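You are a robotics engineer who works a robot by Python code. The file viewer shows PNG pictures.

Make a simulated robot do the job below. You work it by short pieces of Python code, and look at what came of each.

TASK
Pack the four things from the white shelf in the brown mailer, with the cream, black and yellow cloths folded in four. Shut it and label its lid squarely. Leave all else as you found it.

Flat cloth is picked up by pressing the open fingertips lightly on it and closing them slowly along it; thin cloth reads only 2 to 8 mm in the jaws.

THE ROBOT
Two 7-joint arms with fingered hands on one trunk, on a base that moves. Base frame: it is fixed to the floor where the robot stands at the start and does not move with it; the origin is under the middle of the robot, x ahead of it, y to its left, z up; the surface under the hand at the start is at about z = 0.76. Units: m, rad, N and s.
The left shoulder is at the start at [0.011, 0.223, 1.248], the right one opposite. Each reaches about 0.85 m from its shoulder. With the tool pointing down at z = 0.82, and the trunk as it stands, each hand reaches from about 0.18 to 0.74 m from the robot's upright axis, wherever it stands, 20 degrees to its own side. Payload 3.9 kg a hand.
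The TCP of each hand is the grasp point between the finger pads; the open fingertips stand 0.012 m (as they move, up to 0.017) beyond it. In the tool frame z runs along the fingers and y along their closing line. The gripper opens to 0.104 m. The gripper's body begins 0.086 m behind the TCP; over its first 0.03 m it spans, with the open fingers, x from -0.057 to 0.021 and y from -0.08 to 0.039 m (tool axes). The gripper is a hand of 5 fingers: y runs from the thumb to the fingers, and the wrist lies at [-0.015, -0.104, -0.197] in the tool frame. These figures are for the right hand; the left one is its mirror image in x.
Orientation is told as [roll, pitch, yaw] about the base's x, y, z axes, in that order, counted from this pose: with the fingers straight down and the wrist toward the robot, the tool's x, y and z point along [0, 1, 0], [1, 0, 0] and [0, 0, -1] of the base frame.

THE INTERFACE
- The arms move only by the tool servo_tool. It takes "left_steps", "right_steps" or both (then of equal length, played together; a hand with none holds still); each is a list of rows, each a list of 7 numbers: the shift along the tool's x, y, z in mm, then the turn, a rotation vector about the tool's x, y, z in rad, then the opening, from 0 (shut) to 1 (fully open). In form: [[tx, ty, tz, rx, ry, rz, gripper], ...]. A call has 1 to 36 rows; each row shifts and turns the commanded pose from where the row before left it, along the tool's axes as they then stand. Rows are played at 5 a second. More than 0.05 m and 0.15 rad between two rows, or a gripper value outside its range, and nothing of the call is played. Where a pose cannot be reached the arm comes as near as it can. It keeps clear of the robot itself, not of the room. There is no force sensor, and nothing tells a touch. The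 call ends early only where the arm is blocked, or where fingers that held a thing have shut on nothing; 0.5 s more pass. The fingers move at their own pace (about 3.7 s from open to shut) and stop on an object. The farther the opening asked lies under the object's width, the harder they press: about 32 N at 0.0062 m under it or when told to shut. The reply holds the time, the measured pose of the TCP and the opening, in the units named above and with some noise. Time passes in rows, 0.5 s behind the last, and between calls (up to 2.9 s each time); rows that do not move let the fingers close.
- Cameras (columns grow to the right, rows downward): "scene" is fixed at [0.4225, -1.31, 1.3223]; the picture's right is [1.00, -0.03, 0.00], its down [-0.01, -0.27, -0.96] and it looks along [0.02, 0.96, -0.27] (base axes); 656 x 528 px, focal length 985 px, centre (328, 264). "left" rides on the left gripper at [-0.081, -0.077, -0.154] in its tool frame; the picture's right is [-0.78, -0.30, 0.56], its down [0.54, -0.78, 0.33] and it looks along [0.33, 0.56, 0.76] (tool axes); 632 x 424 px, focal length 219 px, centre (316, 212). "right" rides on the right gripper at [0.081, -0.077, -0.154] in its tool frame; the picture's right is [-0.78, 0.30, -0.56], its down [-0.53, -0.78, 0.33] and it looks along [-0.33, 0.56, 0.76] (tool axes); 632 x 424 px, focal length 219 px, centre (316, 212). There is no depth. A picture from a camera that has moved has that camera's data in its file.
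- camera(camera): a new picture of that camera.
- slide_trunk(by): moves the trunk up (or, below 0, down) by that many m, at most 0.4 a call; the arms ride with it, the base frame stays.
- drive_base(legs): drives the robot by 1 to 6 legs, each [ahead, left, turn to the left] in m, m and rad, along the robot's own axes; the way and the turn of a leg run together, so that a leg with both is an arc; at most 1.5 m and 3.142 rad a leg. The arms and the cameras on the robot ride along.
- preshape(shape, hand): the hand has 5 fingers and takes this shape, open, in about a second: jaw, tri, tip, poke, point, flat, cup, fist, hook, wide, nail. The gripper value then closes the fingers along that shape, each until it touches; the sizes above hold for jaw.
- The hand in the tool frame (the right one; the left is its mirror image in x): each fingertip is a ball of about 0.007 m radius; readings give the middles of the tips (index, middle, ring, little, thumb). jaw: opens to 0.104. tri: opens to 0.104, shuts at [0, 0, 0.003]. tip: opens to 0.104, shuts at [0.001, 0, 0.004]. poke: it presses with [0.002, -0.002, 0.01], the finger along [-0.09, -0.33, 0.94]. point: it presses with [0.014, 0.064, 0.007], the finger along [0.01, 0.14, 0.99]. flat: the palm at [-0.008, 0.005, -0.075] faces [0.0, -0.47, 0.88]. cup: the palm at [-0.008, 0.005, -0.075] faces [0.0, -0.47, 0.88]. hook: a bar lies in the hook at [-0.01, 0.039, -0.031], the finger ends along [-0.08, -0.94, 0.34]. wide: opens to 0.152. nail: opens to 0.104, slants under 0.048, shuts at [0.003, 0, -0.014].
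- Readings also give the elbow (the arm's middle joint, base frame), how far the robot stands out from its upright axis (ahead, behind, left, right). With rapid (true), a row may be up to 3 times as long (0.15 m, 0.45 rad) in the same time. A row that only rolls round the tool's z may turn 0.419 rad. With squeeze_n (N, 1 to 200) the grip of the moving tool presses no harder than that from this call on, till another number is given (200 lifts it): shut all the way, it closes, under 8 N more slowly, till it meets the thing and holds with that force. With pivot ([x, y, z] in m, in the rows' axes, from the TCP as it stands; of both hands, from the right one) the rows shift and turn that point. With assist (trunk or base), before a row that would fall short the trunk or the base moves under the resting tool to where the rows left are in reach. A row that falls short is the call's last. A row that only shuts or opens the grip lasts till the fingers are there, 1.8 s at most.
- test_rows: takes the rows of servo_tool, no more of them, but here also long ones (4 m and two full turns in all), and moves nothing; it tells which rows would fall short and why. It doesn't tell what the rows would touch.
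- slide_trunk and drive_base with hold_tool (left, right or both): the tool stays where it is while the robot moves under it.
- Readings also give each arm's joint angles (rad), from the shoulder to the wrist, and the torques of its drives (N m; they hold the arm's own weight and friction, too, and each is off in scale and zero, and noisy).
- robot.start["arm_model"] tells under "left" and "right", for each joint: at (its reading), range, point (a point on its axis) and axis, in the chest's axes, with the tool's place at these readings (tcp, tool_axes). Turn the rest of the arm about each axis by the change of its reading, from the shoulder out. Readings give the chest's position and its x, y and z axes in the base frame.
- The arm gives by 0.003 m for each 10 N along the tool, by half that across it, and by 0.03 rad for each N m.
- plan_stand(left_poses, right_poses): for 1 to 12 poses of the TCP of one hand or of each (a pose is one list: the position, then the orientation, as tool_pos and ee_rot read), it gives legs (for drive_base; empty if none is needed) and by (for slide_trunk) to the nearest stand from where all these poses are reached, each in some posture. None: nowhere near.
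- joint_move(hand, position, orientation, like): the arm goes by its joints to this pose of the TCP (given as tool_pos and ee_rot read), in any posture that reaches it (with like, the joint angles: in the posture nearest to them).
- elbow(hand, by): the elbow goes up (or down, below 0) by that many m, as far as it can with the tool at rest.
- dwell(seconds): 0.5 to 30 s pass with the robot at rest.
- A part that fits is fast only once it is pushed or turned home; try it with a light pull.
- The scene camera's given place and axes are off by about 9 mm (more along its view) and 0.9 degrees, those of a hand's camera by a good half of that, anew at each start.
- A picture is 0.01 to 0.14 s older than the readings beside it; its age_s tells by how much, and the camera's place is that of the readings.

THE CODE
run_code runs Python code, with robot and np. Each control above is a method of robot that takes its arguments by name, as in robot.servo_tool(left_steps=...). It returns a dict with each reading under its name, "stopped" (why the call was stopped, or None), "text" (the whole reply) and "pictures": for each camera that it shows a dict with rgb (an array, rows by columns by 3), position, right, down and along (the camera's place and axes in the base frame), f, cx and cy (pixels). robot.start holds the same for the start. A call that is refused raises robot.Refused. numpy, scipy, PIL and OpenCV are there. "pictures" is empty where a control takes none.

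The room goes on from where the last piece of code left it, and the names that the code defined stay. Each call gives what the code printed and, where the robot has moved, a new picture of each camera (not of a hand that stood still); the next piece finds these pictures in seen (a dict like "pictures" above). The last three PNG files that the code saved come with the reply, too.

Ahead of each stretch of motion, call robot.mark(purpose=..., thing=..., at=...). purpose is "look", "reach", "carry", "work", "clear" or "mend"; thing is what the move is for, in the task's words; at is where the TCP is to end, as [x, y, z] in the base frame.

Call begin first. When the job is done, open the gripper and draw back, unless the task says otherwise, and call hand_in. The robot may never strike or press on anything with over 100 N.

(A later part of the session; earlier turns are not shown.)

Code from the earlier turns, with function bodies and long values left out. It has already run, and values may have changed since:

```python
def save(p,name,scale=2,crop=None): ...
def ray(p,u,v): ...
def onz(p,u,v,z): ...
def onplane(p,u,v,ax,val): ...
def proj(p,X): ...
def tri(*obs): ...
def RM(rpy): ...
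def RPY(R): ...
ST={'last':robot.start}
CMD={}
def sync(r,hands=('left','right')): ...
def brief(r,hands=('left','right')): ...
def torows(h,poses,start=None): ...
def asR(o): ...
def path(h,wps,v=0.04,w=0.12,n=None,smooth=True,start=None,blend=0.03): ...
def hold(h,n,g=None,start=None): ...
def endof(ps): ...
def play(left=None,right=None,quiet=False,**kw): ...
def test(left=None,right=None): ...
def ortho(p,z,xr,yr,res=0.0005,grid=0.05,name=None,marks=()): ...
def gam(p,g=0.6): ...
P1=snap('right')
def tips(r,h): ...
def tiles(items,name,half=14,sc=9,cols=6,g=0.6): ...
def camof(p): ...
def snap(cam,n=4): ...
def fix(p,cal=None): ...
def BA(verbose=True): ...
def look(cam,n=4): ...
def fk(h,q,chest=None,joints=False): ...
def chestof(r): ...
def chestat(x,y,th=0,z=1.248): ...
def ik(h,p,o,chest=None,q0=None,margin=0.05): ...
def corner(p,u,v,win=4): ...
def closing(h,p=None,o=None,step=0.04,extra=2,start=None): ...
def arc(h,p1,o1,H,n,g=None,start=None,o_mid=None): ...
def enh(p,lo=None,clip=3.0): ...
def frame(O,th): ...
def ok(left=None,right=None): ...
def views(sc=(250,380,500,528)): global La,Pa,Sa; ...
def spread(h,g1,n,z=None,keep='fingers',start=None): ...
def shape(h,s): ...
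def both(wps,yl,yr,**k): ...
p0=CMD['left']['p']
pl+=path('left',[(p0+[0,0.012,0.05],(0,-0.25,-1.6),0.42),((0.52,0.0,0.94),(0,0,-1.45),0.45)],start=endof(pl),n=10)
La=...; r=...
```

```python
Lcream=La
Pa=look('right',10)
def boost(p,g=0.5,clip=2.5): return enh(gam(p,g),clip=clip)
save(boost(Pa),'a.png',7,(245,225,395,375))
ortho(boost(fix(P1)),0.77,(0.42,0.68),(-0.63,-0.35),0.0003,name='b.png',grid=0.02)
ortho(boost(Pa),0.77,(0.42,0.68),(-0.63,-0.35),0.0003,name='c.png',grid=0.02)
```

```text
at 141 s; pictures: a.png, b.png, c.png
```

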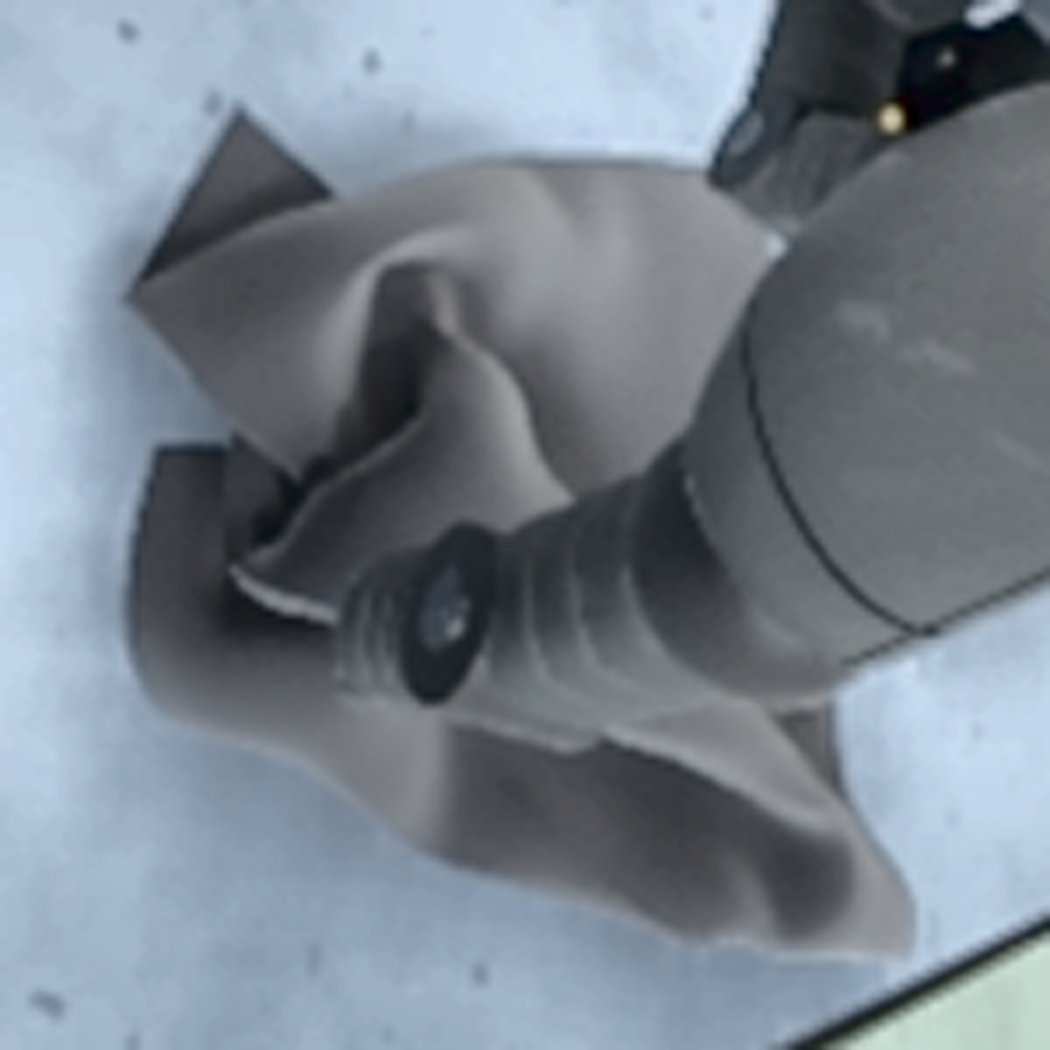

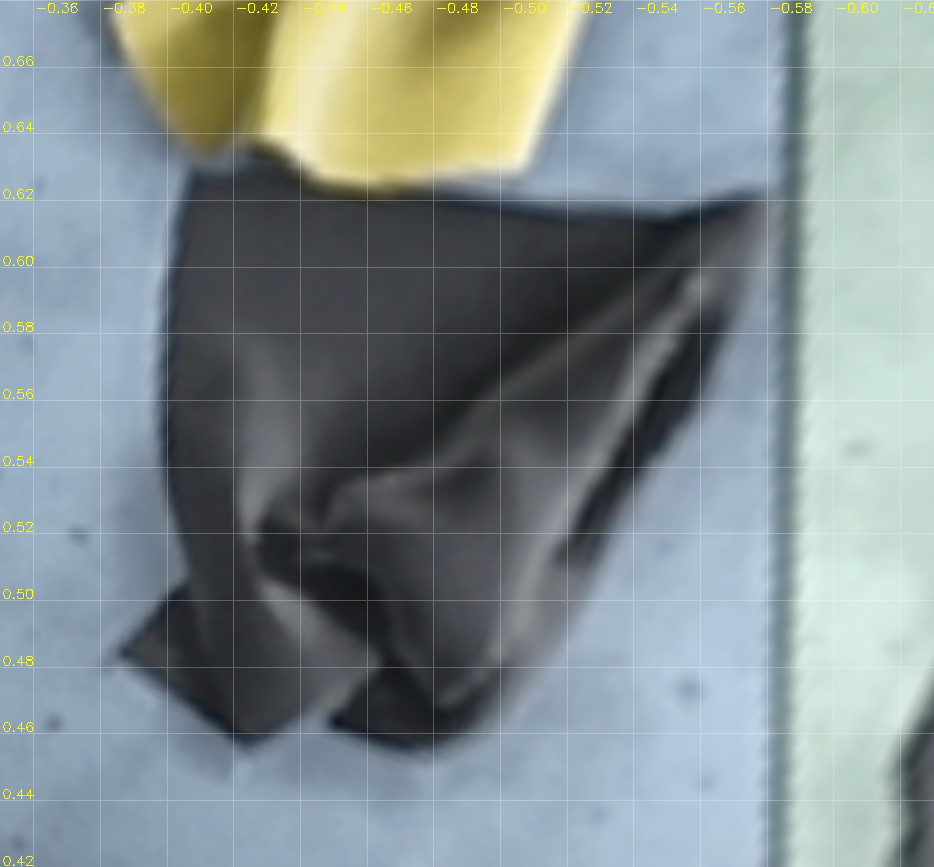

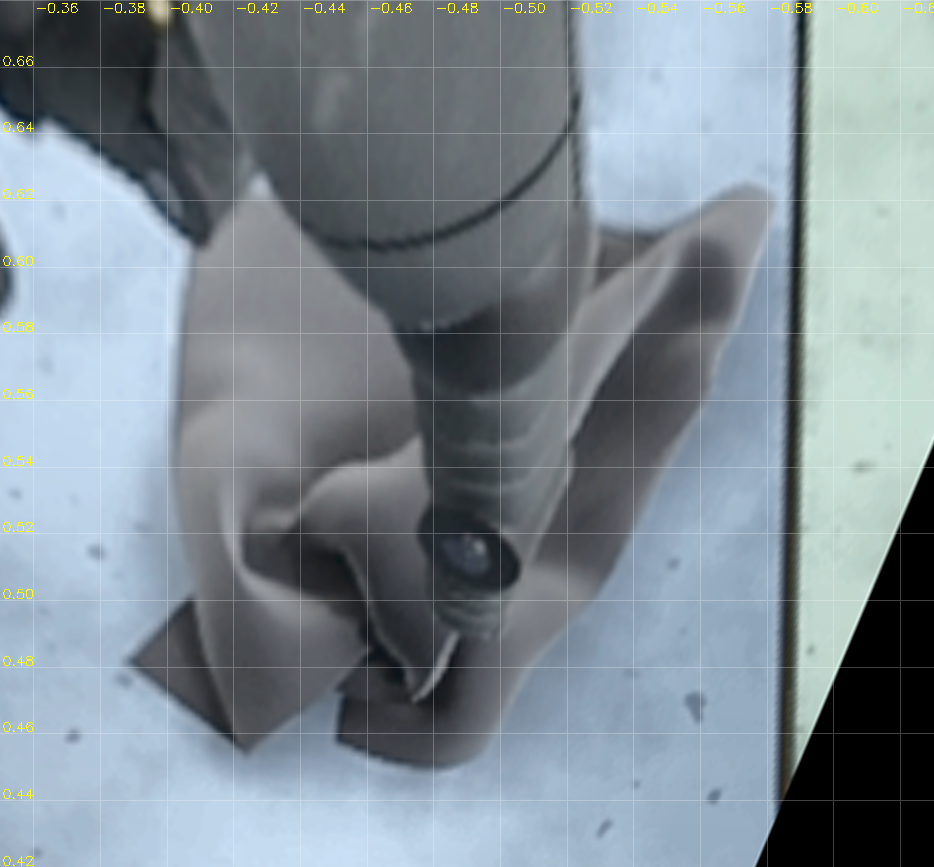

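```python
robot.mark(purpose='reach',thing='black cloth',at=[0.598,-0.452,0.77])
pr=path('right',[((0.575,-0.45,0.83),(0,0,1.2),0.55),((0.598,-0.452,0.785),(0,0,1.3),0.44)],n=11)
pr+=path('right',[((0.598,-0.452,0.7697),)],n=3,start=endof(pr))
if ok(None,pr):
    r=play(None,pr); print(tips(r,'right')[[0,4]])
    robot.mark(purpose='carry',thing='black cloth',at=[0.56,-0.235,0.77])
    pr=path('right',[((0.565,-0.42,0.7697),),((0.56,-0.235,0.7697),)],v=0.02,n=15)
    if ok(None,pr):
        r=play(None,pr); views((250,380,520,528))
```

```text
t=144.4 stopped=None base=[0.1064, -0.158, 0.01]
 right [0.5988, -0.4514, 0.7721] [-0.003, 0.002, 1.297] w=0.0451 err(mm)=[0.8 0.6 2.4] elbow=[0.299, -0.59, 1.068]
[[ 0.6075 -0.4241  0.7683]
 [ 0.5908 -0.481   0.7698]]
t=147.9 stopped=None base=[0.1064, -0.158, 0.01]
 right [0.5605, -0.2343, 0.772] [-0.004, 0.003, 1.299] w=0.0475 err(mm)=[0.5 0.7 2.3] elbow=[0.324, -0.533, 1.039]
at 148 s; pictures: scene, right, a.png, b.png, c.png
```

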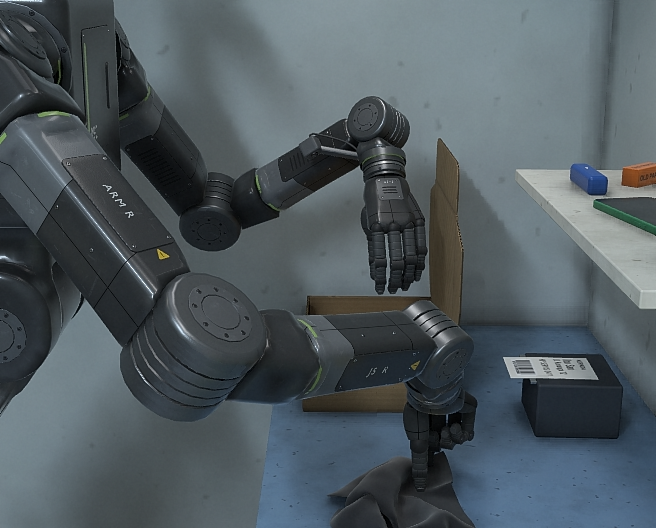

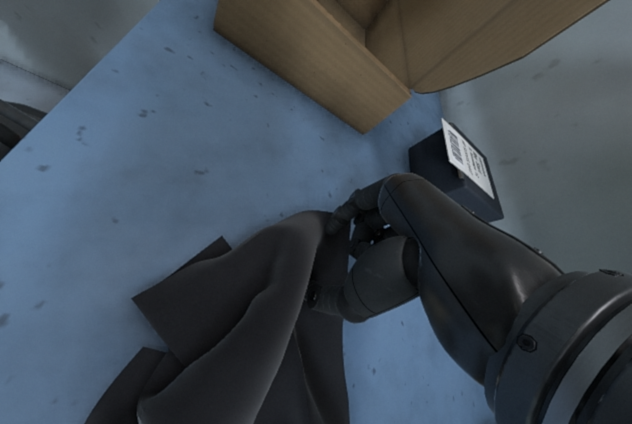

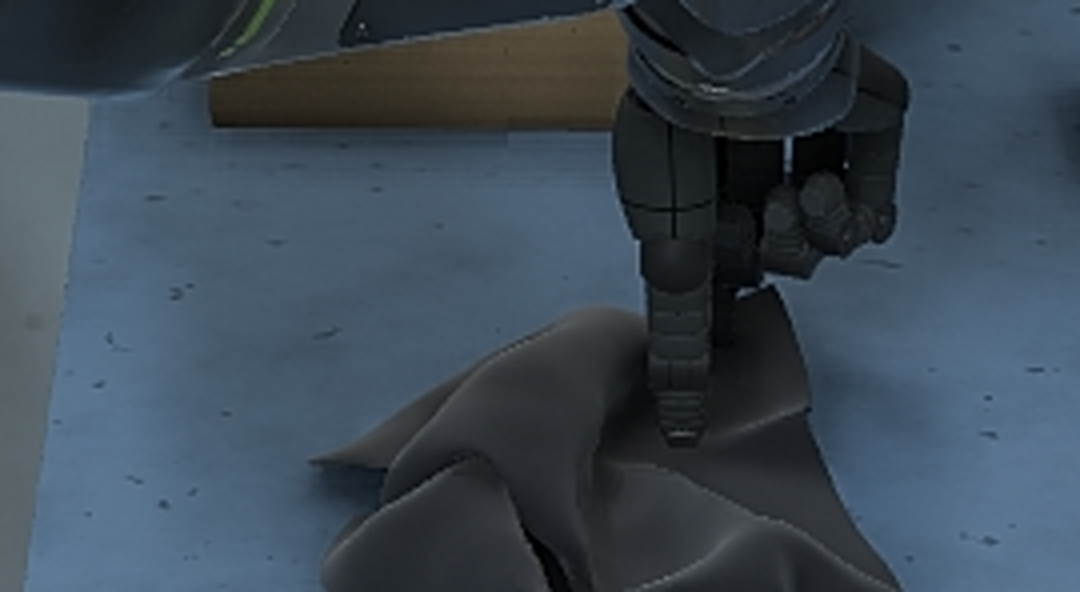

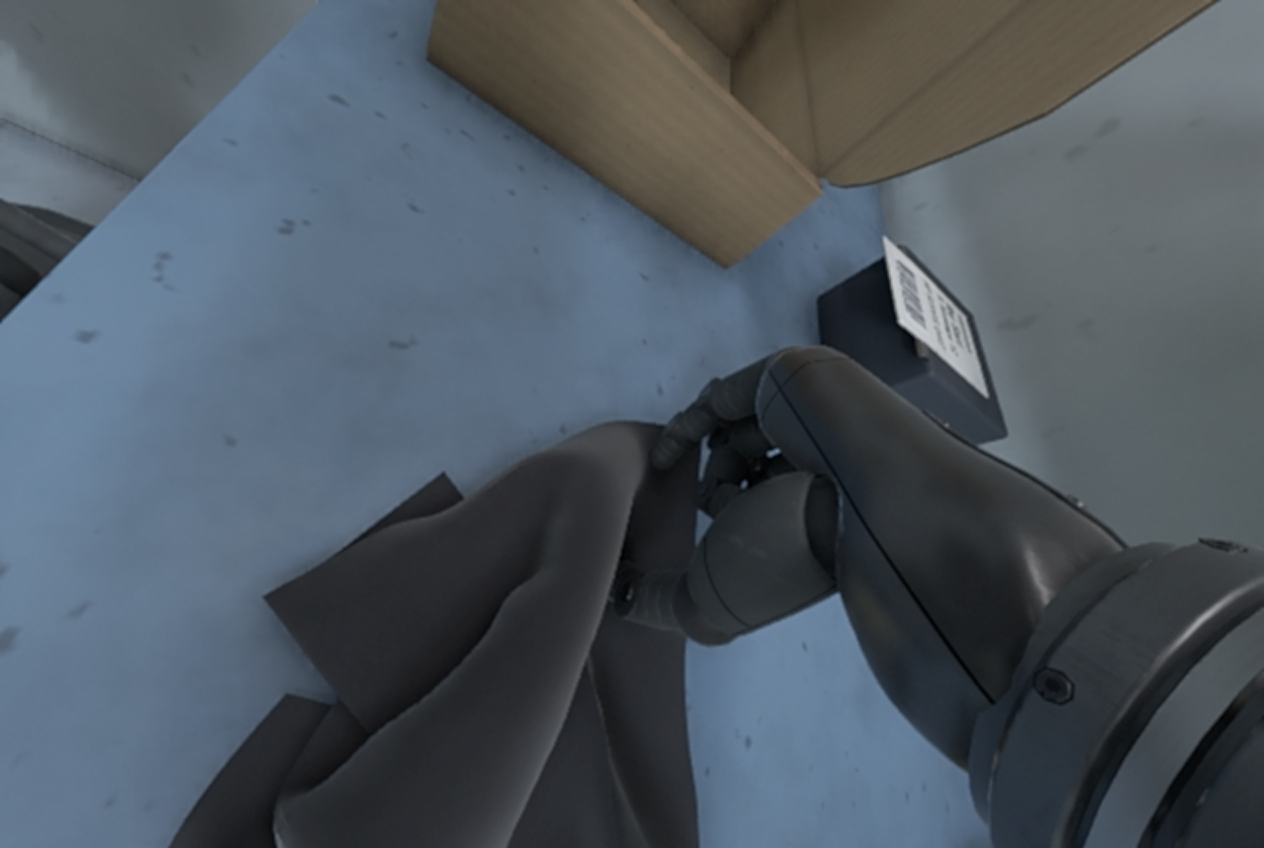

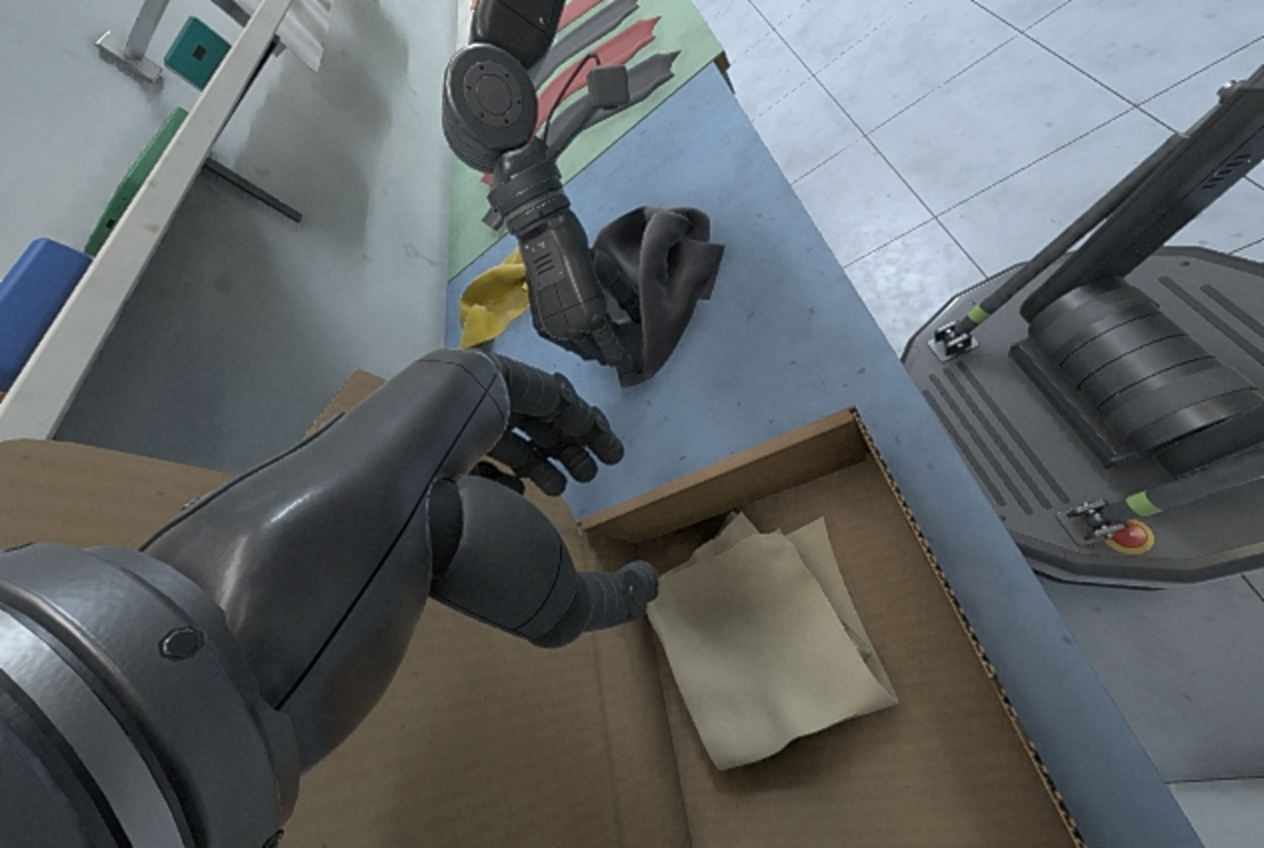

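```python
robot.mark(purpose='reach',thing='black cloth',at=[0.57,-0.38,0.86])
pr=path('right',[((0.563,-0.24,0.82),),((0.57,-0.385,0.86),(0,0,1.0))],n=11)
pl=path('left',[((0.52,-0.11,0.91),(0,0,-1.2)),((0.555,-0.175,0.86),(0,0,-0.85))],n=11)
if ok(pl,pr):
    r=play(pl,pr)
    Pa=look('right',8);La=look('left',8);Sa=look('scene')
    ortho(boost(Pa),0.765,(0.38,0.66),(-0.45,-0.13),0.0003,name='a.png',grid=0.02)
    ortho(boost(La),0.765,(0.38,0.66),(-0.45,-0.13),0.0003,name='b.png',grid=0.02)
    save(boost(Sa),'c.png',4,(290,400,520,528))
```

```text
t=151.1 stopped=None base=[0.1064, -0.158, 0.01]
 left [0.5558, -0.1748, 0.8604] [-0.002, 0.0, -0.85] w=0.0458 err(mm)=[0.8 0.2 0.4] elbow=[0.292, 0.121, 0.975]
 right [0.5702, -0.385, 0.8598] [0.0, -0.003, 1.002] w=0.0470 err(mm)=[ 0.2  0.  -0.2] elbow=[0.268, -0.635, 1.101]
at 151 s; pictures: scene, right, left, a.png, b.png, c.png
```

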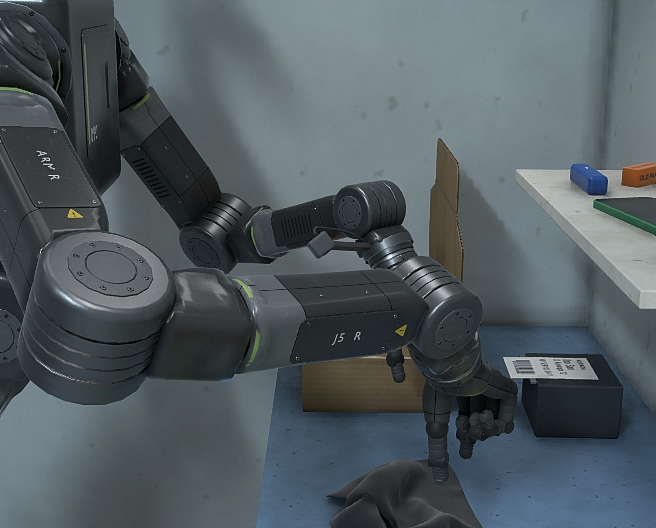

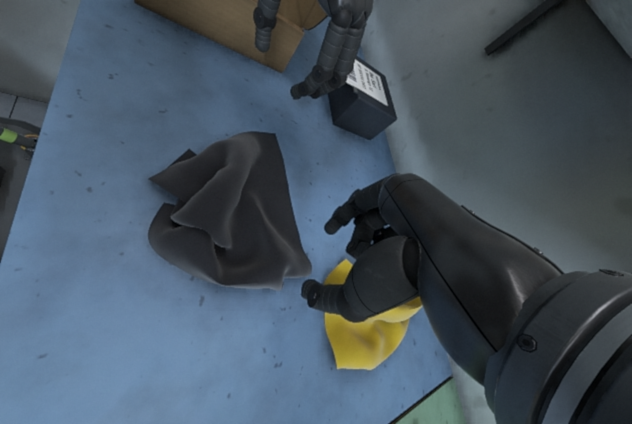

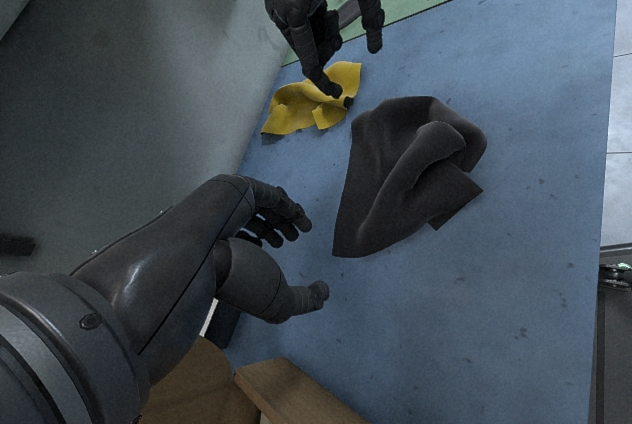

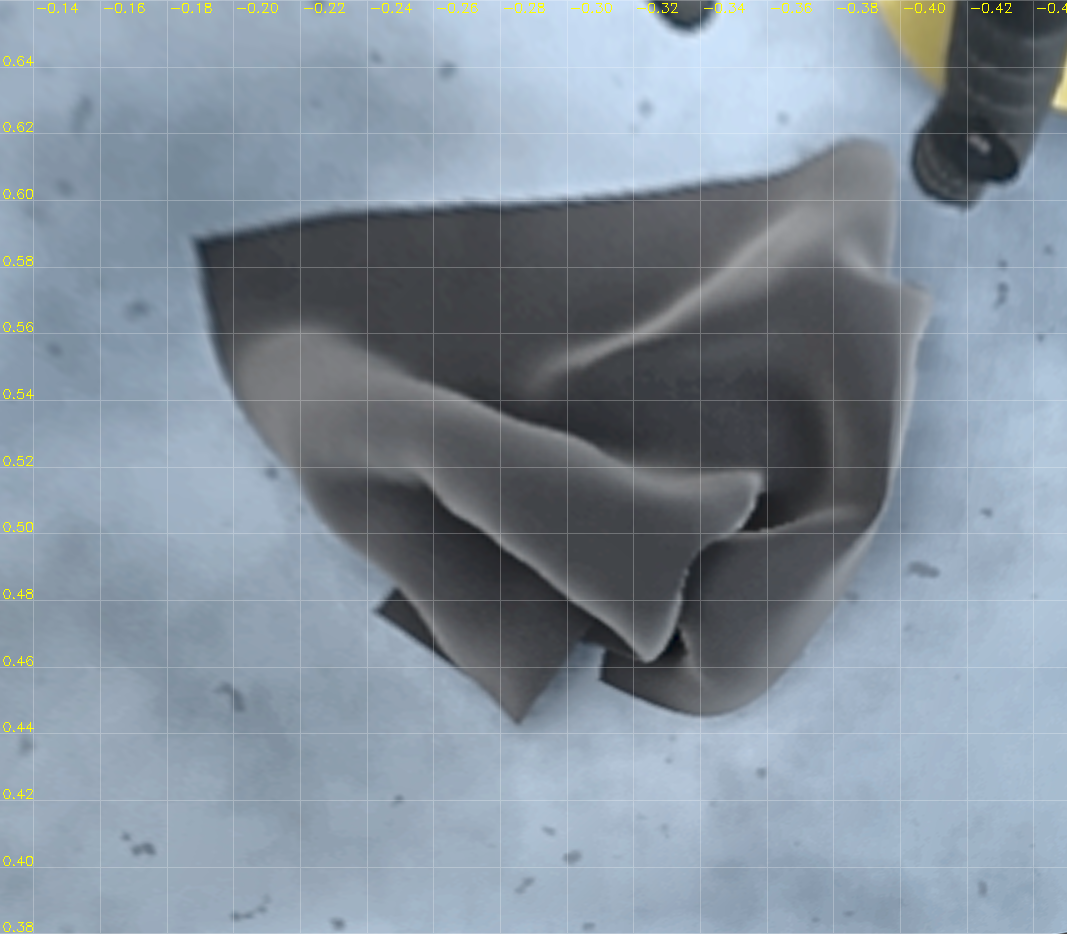

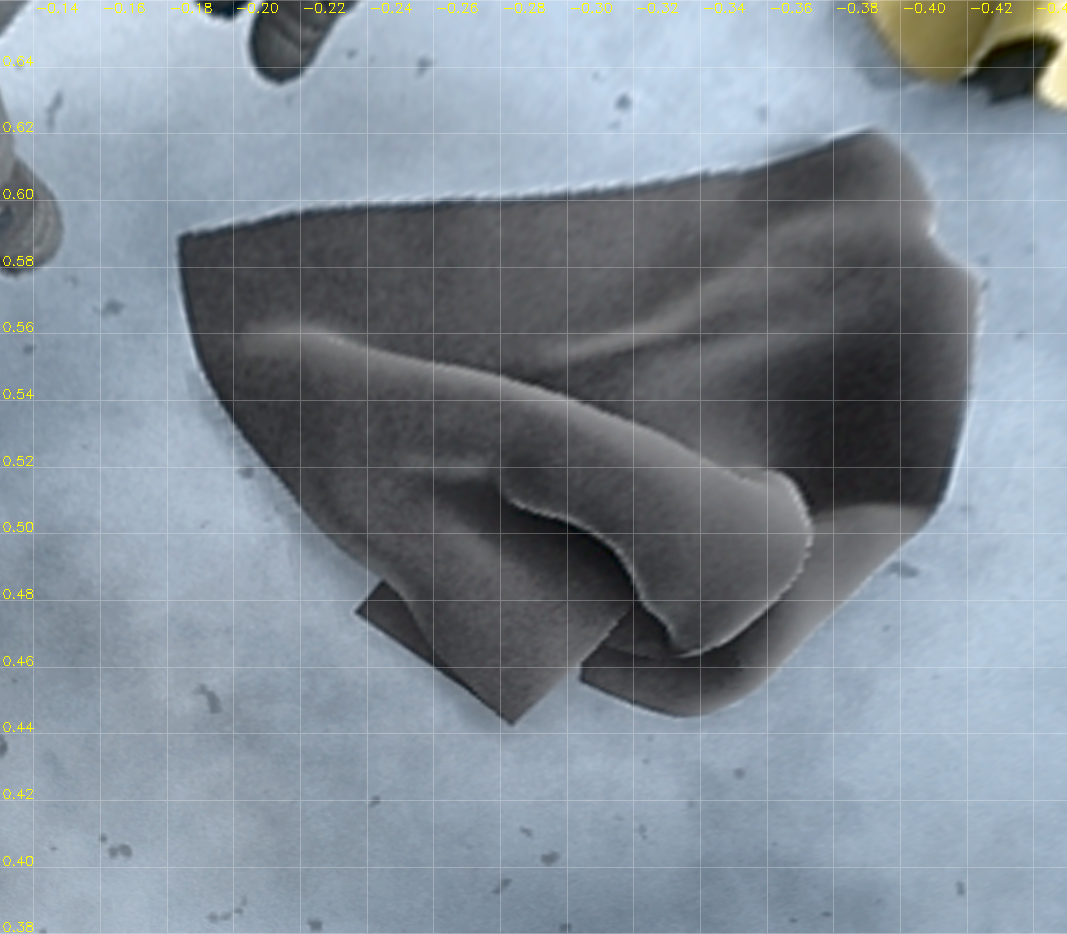

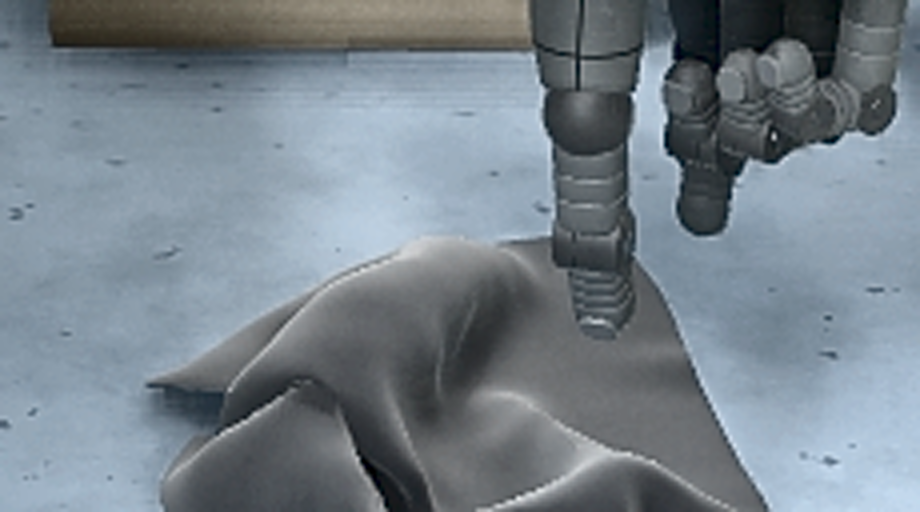

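```python
robot.mark(purpose='reach',thing='black cloth',at=[0.575,-0.224,0.77])
pl=path('left',[((0.575,-0.224,0.79),(0,0,-1.3),0.44)],n=7); pr=path('right',[((0.593,-0.367,0.79),(0,0,1.45),0.41)],n=7)
pl+=path('left',[((0.575,-0.224,0.7695),)],n=4,start=endof(pl)); pr+=path('right',[((0.593,-0.367,0.7697),)],n=4,start=endof(pr))
if ok(pl,pr):
    r=play(pl,pr); print(tips(r,'left'),tips(r,'right')[[0,4]])
    robot.mark(purpose='work',thing='black cloth',at=[0.577,-0.23,0.77])
    r=play(closing('left',p=CMD['left']['p']+CMD['left']['R'][:,1]*0.008),closing('right',p=CMD['right']['p']+CMD['right']['R'][:,1]*0.012))
    Pa=look('right',6);La=look('left',6);Sa=look('scene')
    save(boost(Pa),'a.png',3,(100,60,450,400));save(boost(La),'b.png',3,(180,60,530,400))
```

```text
t=153.8 stopped=None base=[0.1063, -0.158, 0.01]
 left [0.5758, -0.224, 0.7723] [0.0, -0.003, -1.299] w=0.0462 err(mm)=[0.8 0.  2.8] elbow=[0.327, 0.072, 0.994]
 right [0.5929, -0.366, 0.7722] [0.002, -0.003, 1.449] w=0.0445 err(mm)=[-0.1  1.   2.5] elbow=[0.319, -0.561, 1.058]
[[ 0.5781 -0.2551  0.7683]
 [ 0.5939 -0.2495  0.768 ]
 [ 0.6107 -0.2452  0.7726]
 [ 0.6265 -0.2444  0.7846]
 [ 0.5669 -0.1935  0.7688]] [[ 0.5964 -0.3373  0.7684]
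 [ 0.589  -0.3945  0.7693]]
t=157.0 stopped=None base=[0.1064, -0.158, 0.01]
 left [0.5783, -0.231, 0.7725] [-0.002, -0.005, -1.299] w=0.0042 err(mm)=[1.2 0.7 3. ] elbow=[0.329, 0.066, 0.996]
 right [0.5947, -0.3547, 0.7717] [0.0, 0.002, 1.449] w=0.0086 err(mm)=[0.3 0.4 2. ] elbow=[0.324, -0.558, 1.059]
at 157 s; pictures: scene, right, left, a.png, b.png
```

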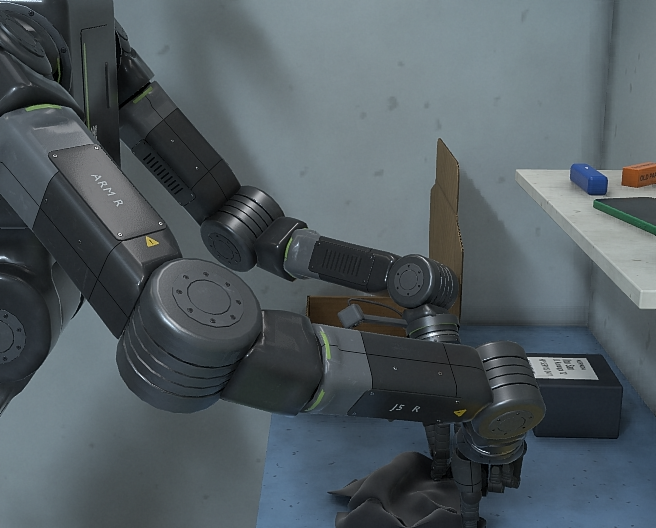

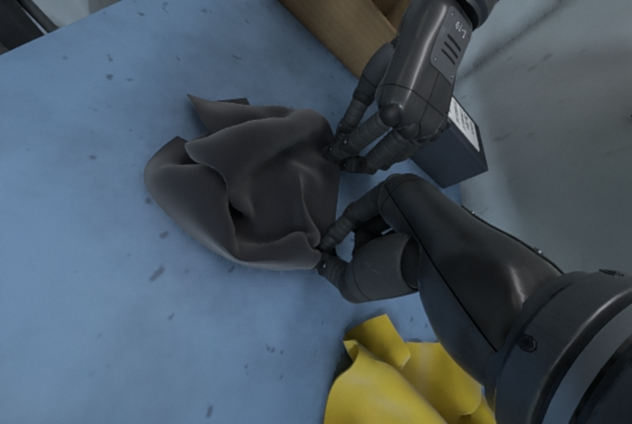

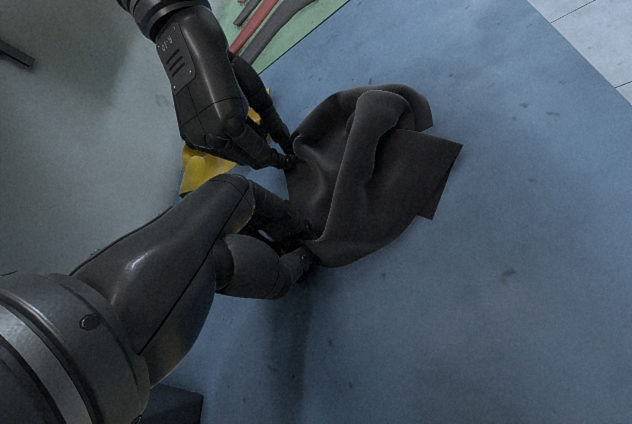

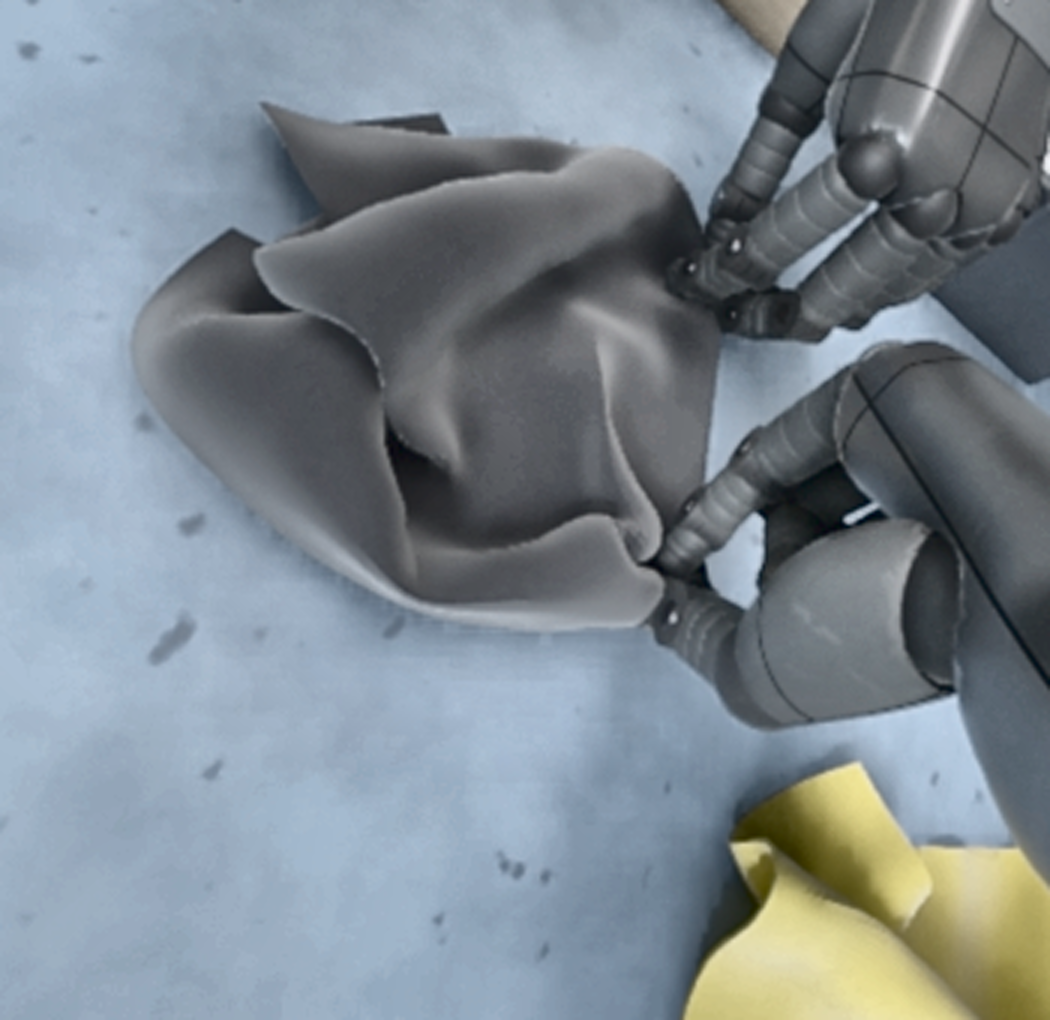

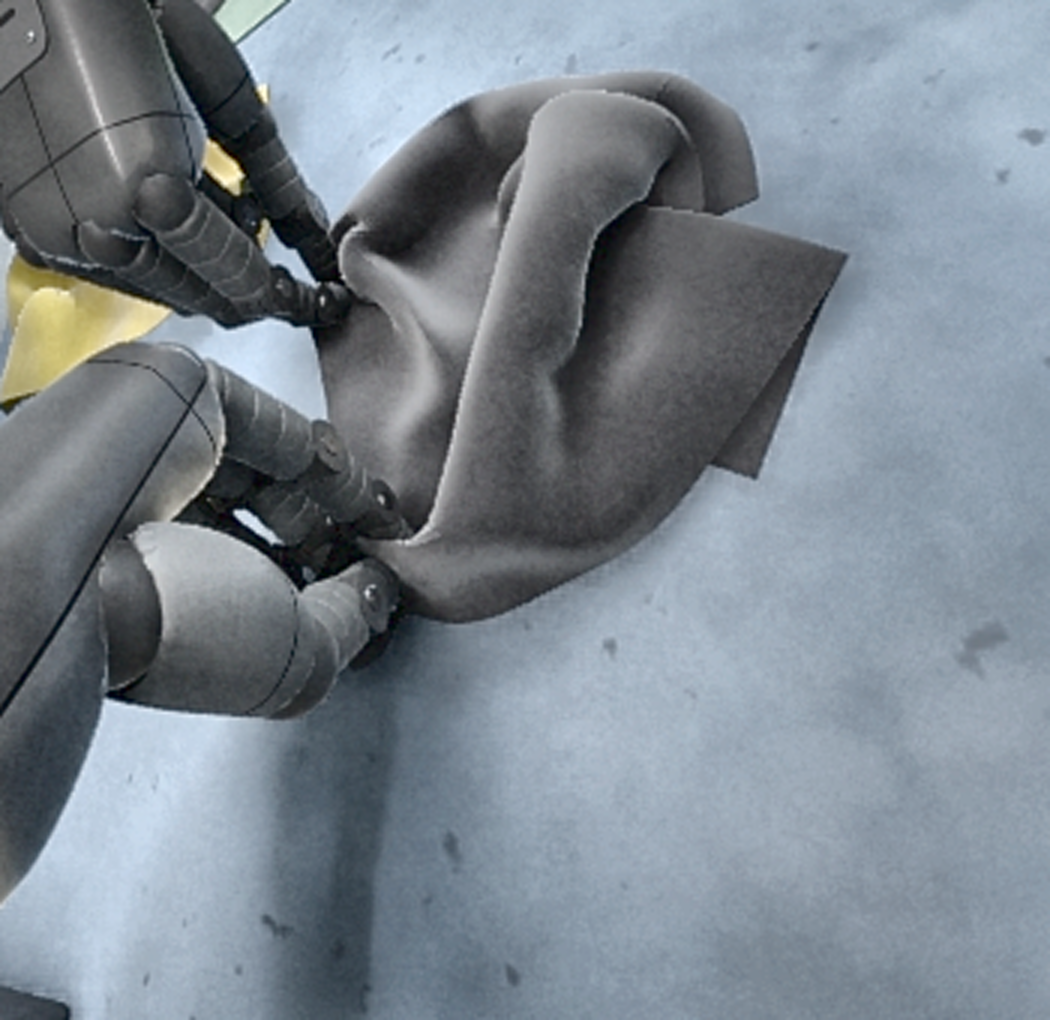

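```python
robot.mark(purpose='work',thing='black cloth',at=[0.42,-0.205,1.03])
pl=path('left',[((0.565,-0.225,0.86),),((0.50,-0.212,0.97),),((0.42,-0.205,1.03),)],v=0.025,n=15)
pr=path('right',[((0.575,-0.35,0.86),),((0.503,-0.338,0.97),),((0.42,-0.331,1.03),(0,0,1.35))],v=0.025,n=15)
if ok(pl,pr):
    r=play(pl,pr)
    Pa=look('right',6);La=look('left',6);Sa=look('scene')
    save(boost(Pa),'a.png',3,(130,60,480,400));save(boost(La),'b.png',3,(180,60,530,400));save(boost(Sa),'c.png',4,(220,240,450,528))
```

```text
t=160.8 stopped=None base=[0.1064, -0.158, 0.01]
 left [0.4197, -0.204, 1.0304] [-0.002, 0.0, -1.299] w=0.0021 err(mm)=[-0.3  1.   0.4] elbow=[0.357, 0.127, 1.031]
 right [0.4196, -0.3301, 1.0298] [-0.005, 0.0, 1.347] w=0.0084 err(mm)=[-0.4  0.9 -0.2] elbow=[0.239, -0.678, 1.175]
at 163 s; pictures: scene, right, left, a.png, b.png, c.png
```

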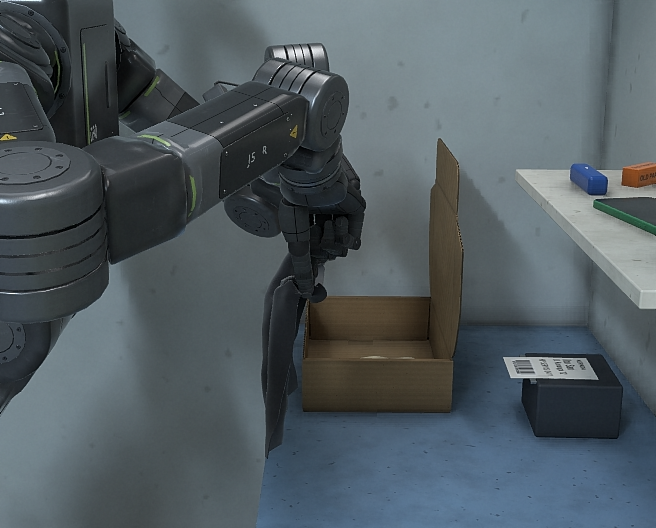

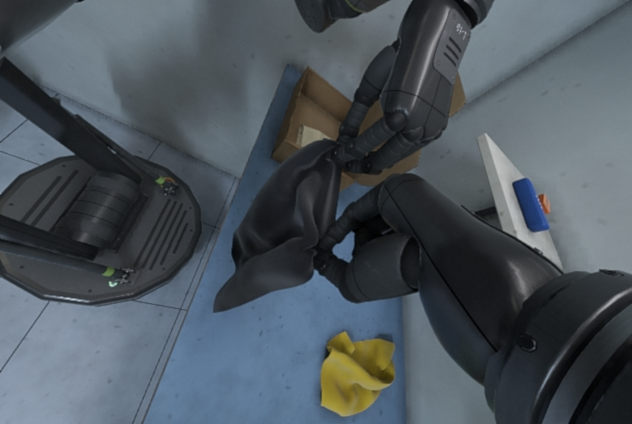

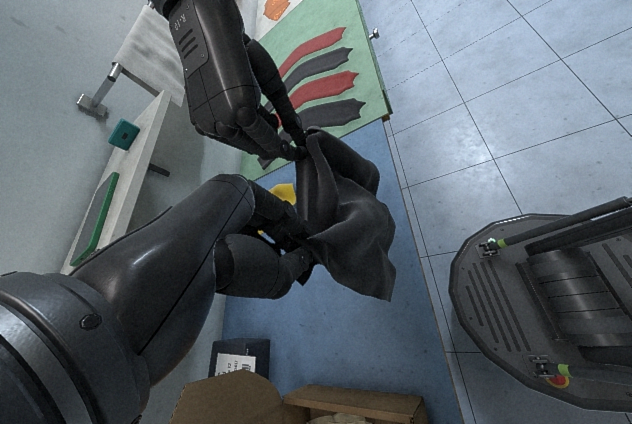

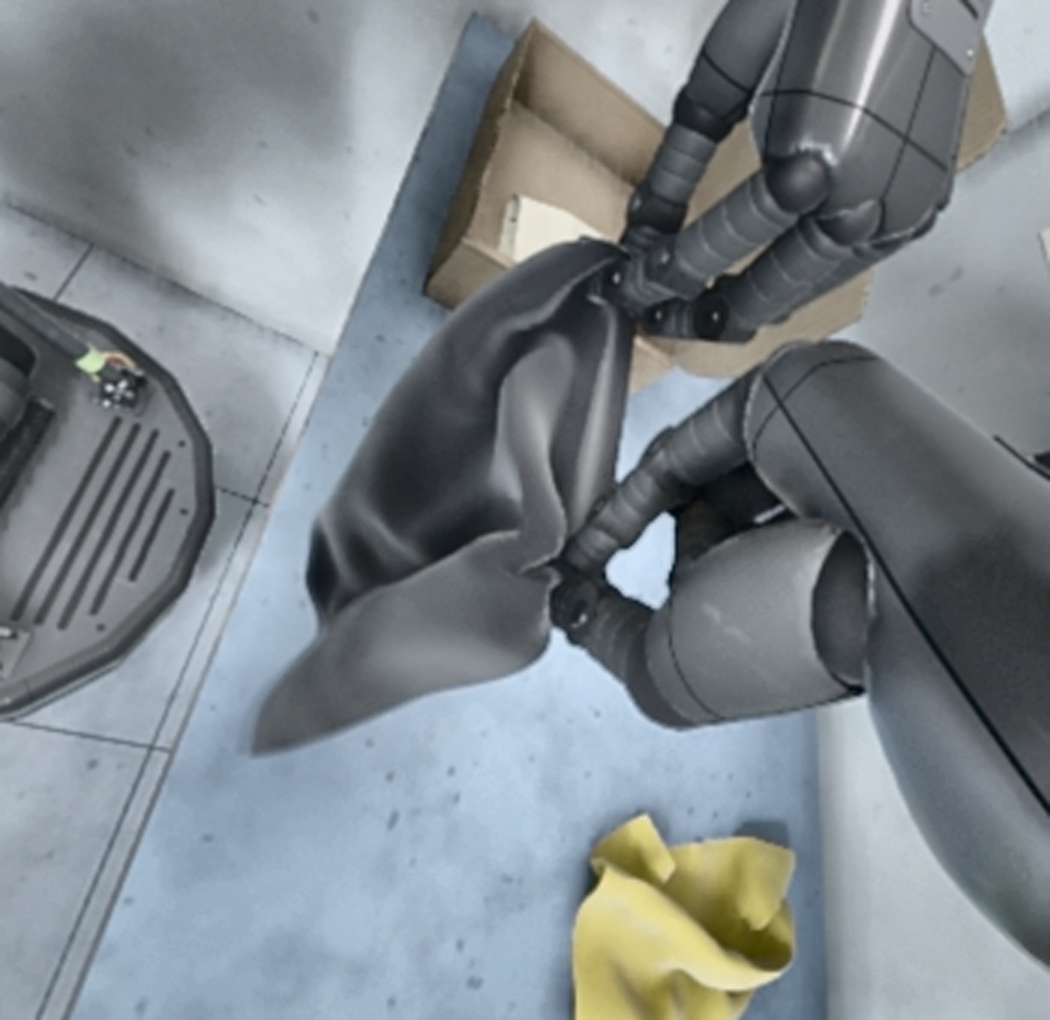

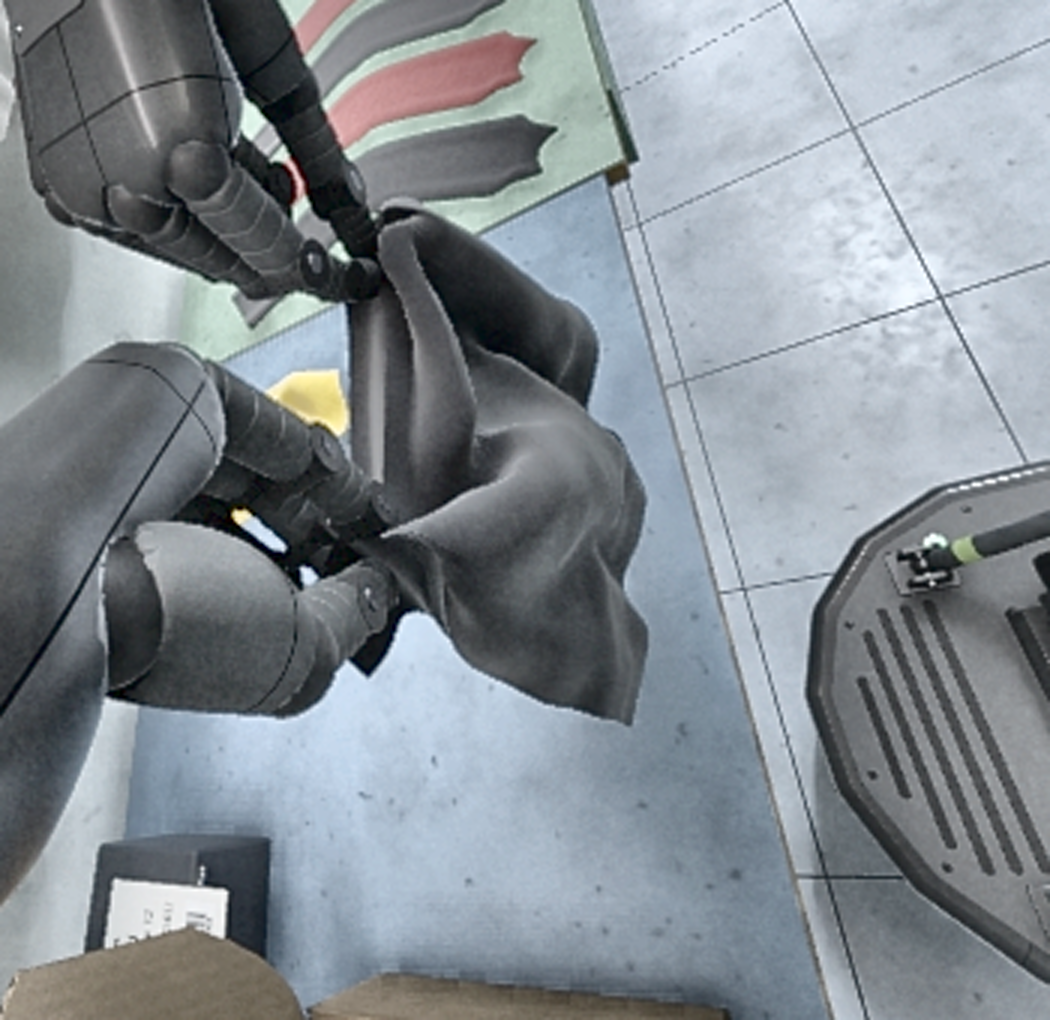

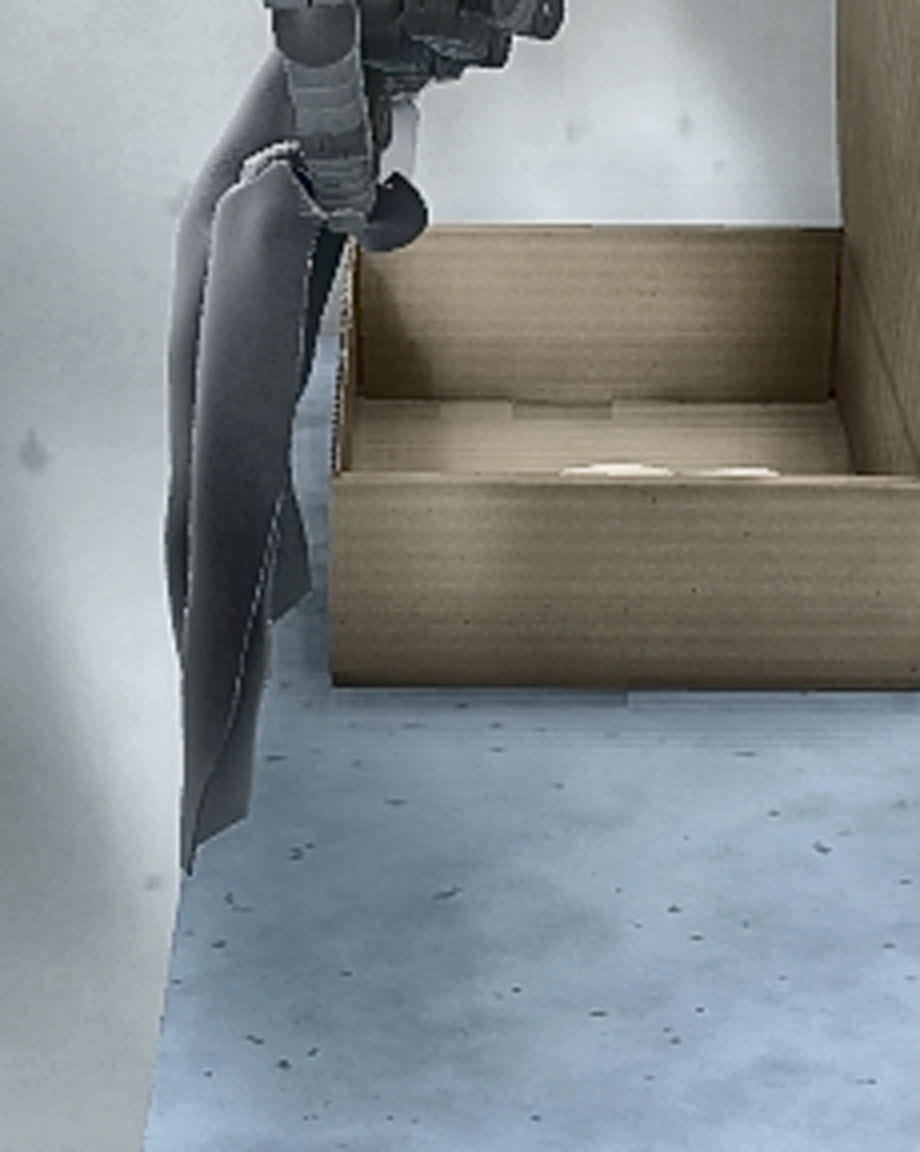

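```python
robot.mark(purpose='work',thing='black cloth',at=[0.592,-0.205,0.778])
W=[(0.385,0.985),(0.385,0.90),(0.44,0.825),(0.52,0.79),(0.592,0.777)]
pl=path('left',[((x,-0.205,z),(0,0,-1.3+0.05*i)) for i,(x,z) in enumerate(W)],v=0.02,n=24,blend=0.02)
pr=path('right',[((x,-0.333,z),(0,0,1.35-0.03*i)) for i,(x,z) in enumerate(W)],v=0.02,n=24,blend=0.02)
if ok(pl,pr):
    r=play(pl,pr)
    Pa=look('right',6);La=look('left',6);Sa=look('scene')
    ortho(boost(Pa),0.763,(0.34,0.66),(-0.45,-0.10),0.0003,name='a.png',grid=0.02)
    ortho(boost(La),0.763,(0.34,0.66),(-0.45,-0.10),0.0003,name='b.png',grid=0.02)
```

```text
t=168.6 stopped=None base=[0.1064, -0.158, 0.01]
 left [0.5923, -0.2048, 0.7777] [0.0, 0.0, -1.103] w=0.0021 err(mm)=[0.3 0.2 0.7] elbow=[0.3341, 0.1, 1.002]
 right [0.5925, -0.3318, 0.7775] [-0.005, 0.0, 1.232] w=0.0084 err(mm)=[0.5 1.2 0.5] elbow=[0.312, -0.57, 1.059]
at 169 s; pictures: scene, right, left, a.png, b.png
```

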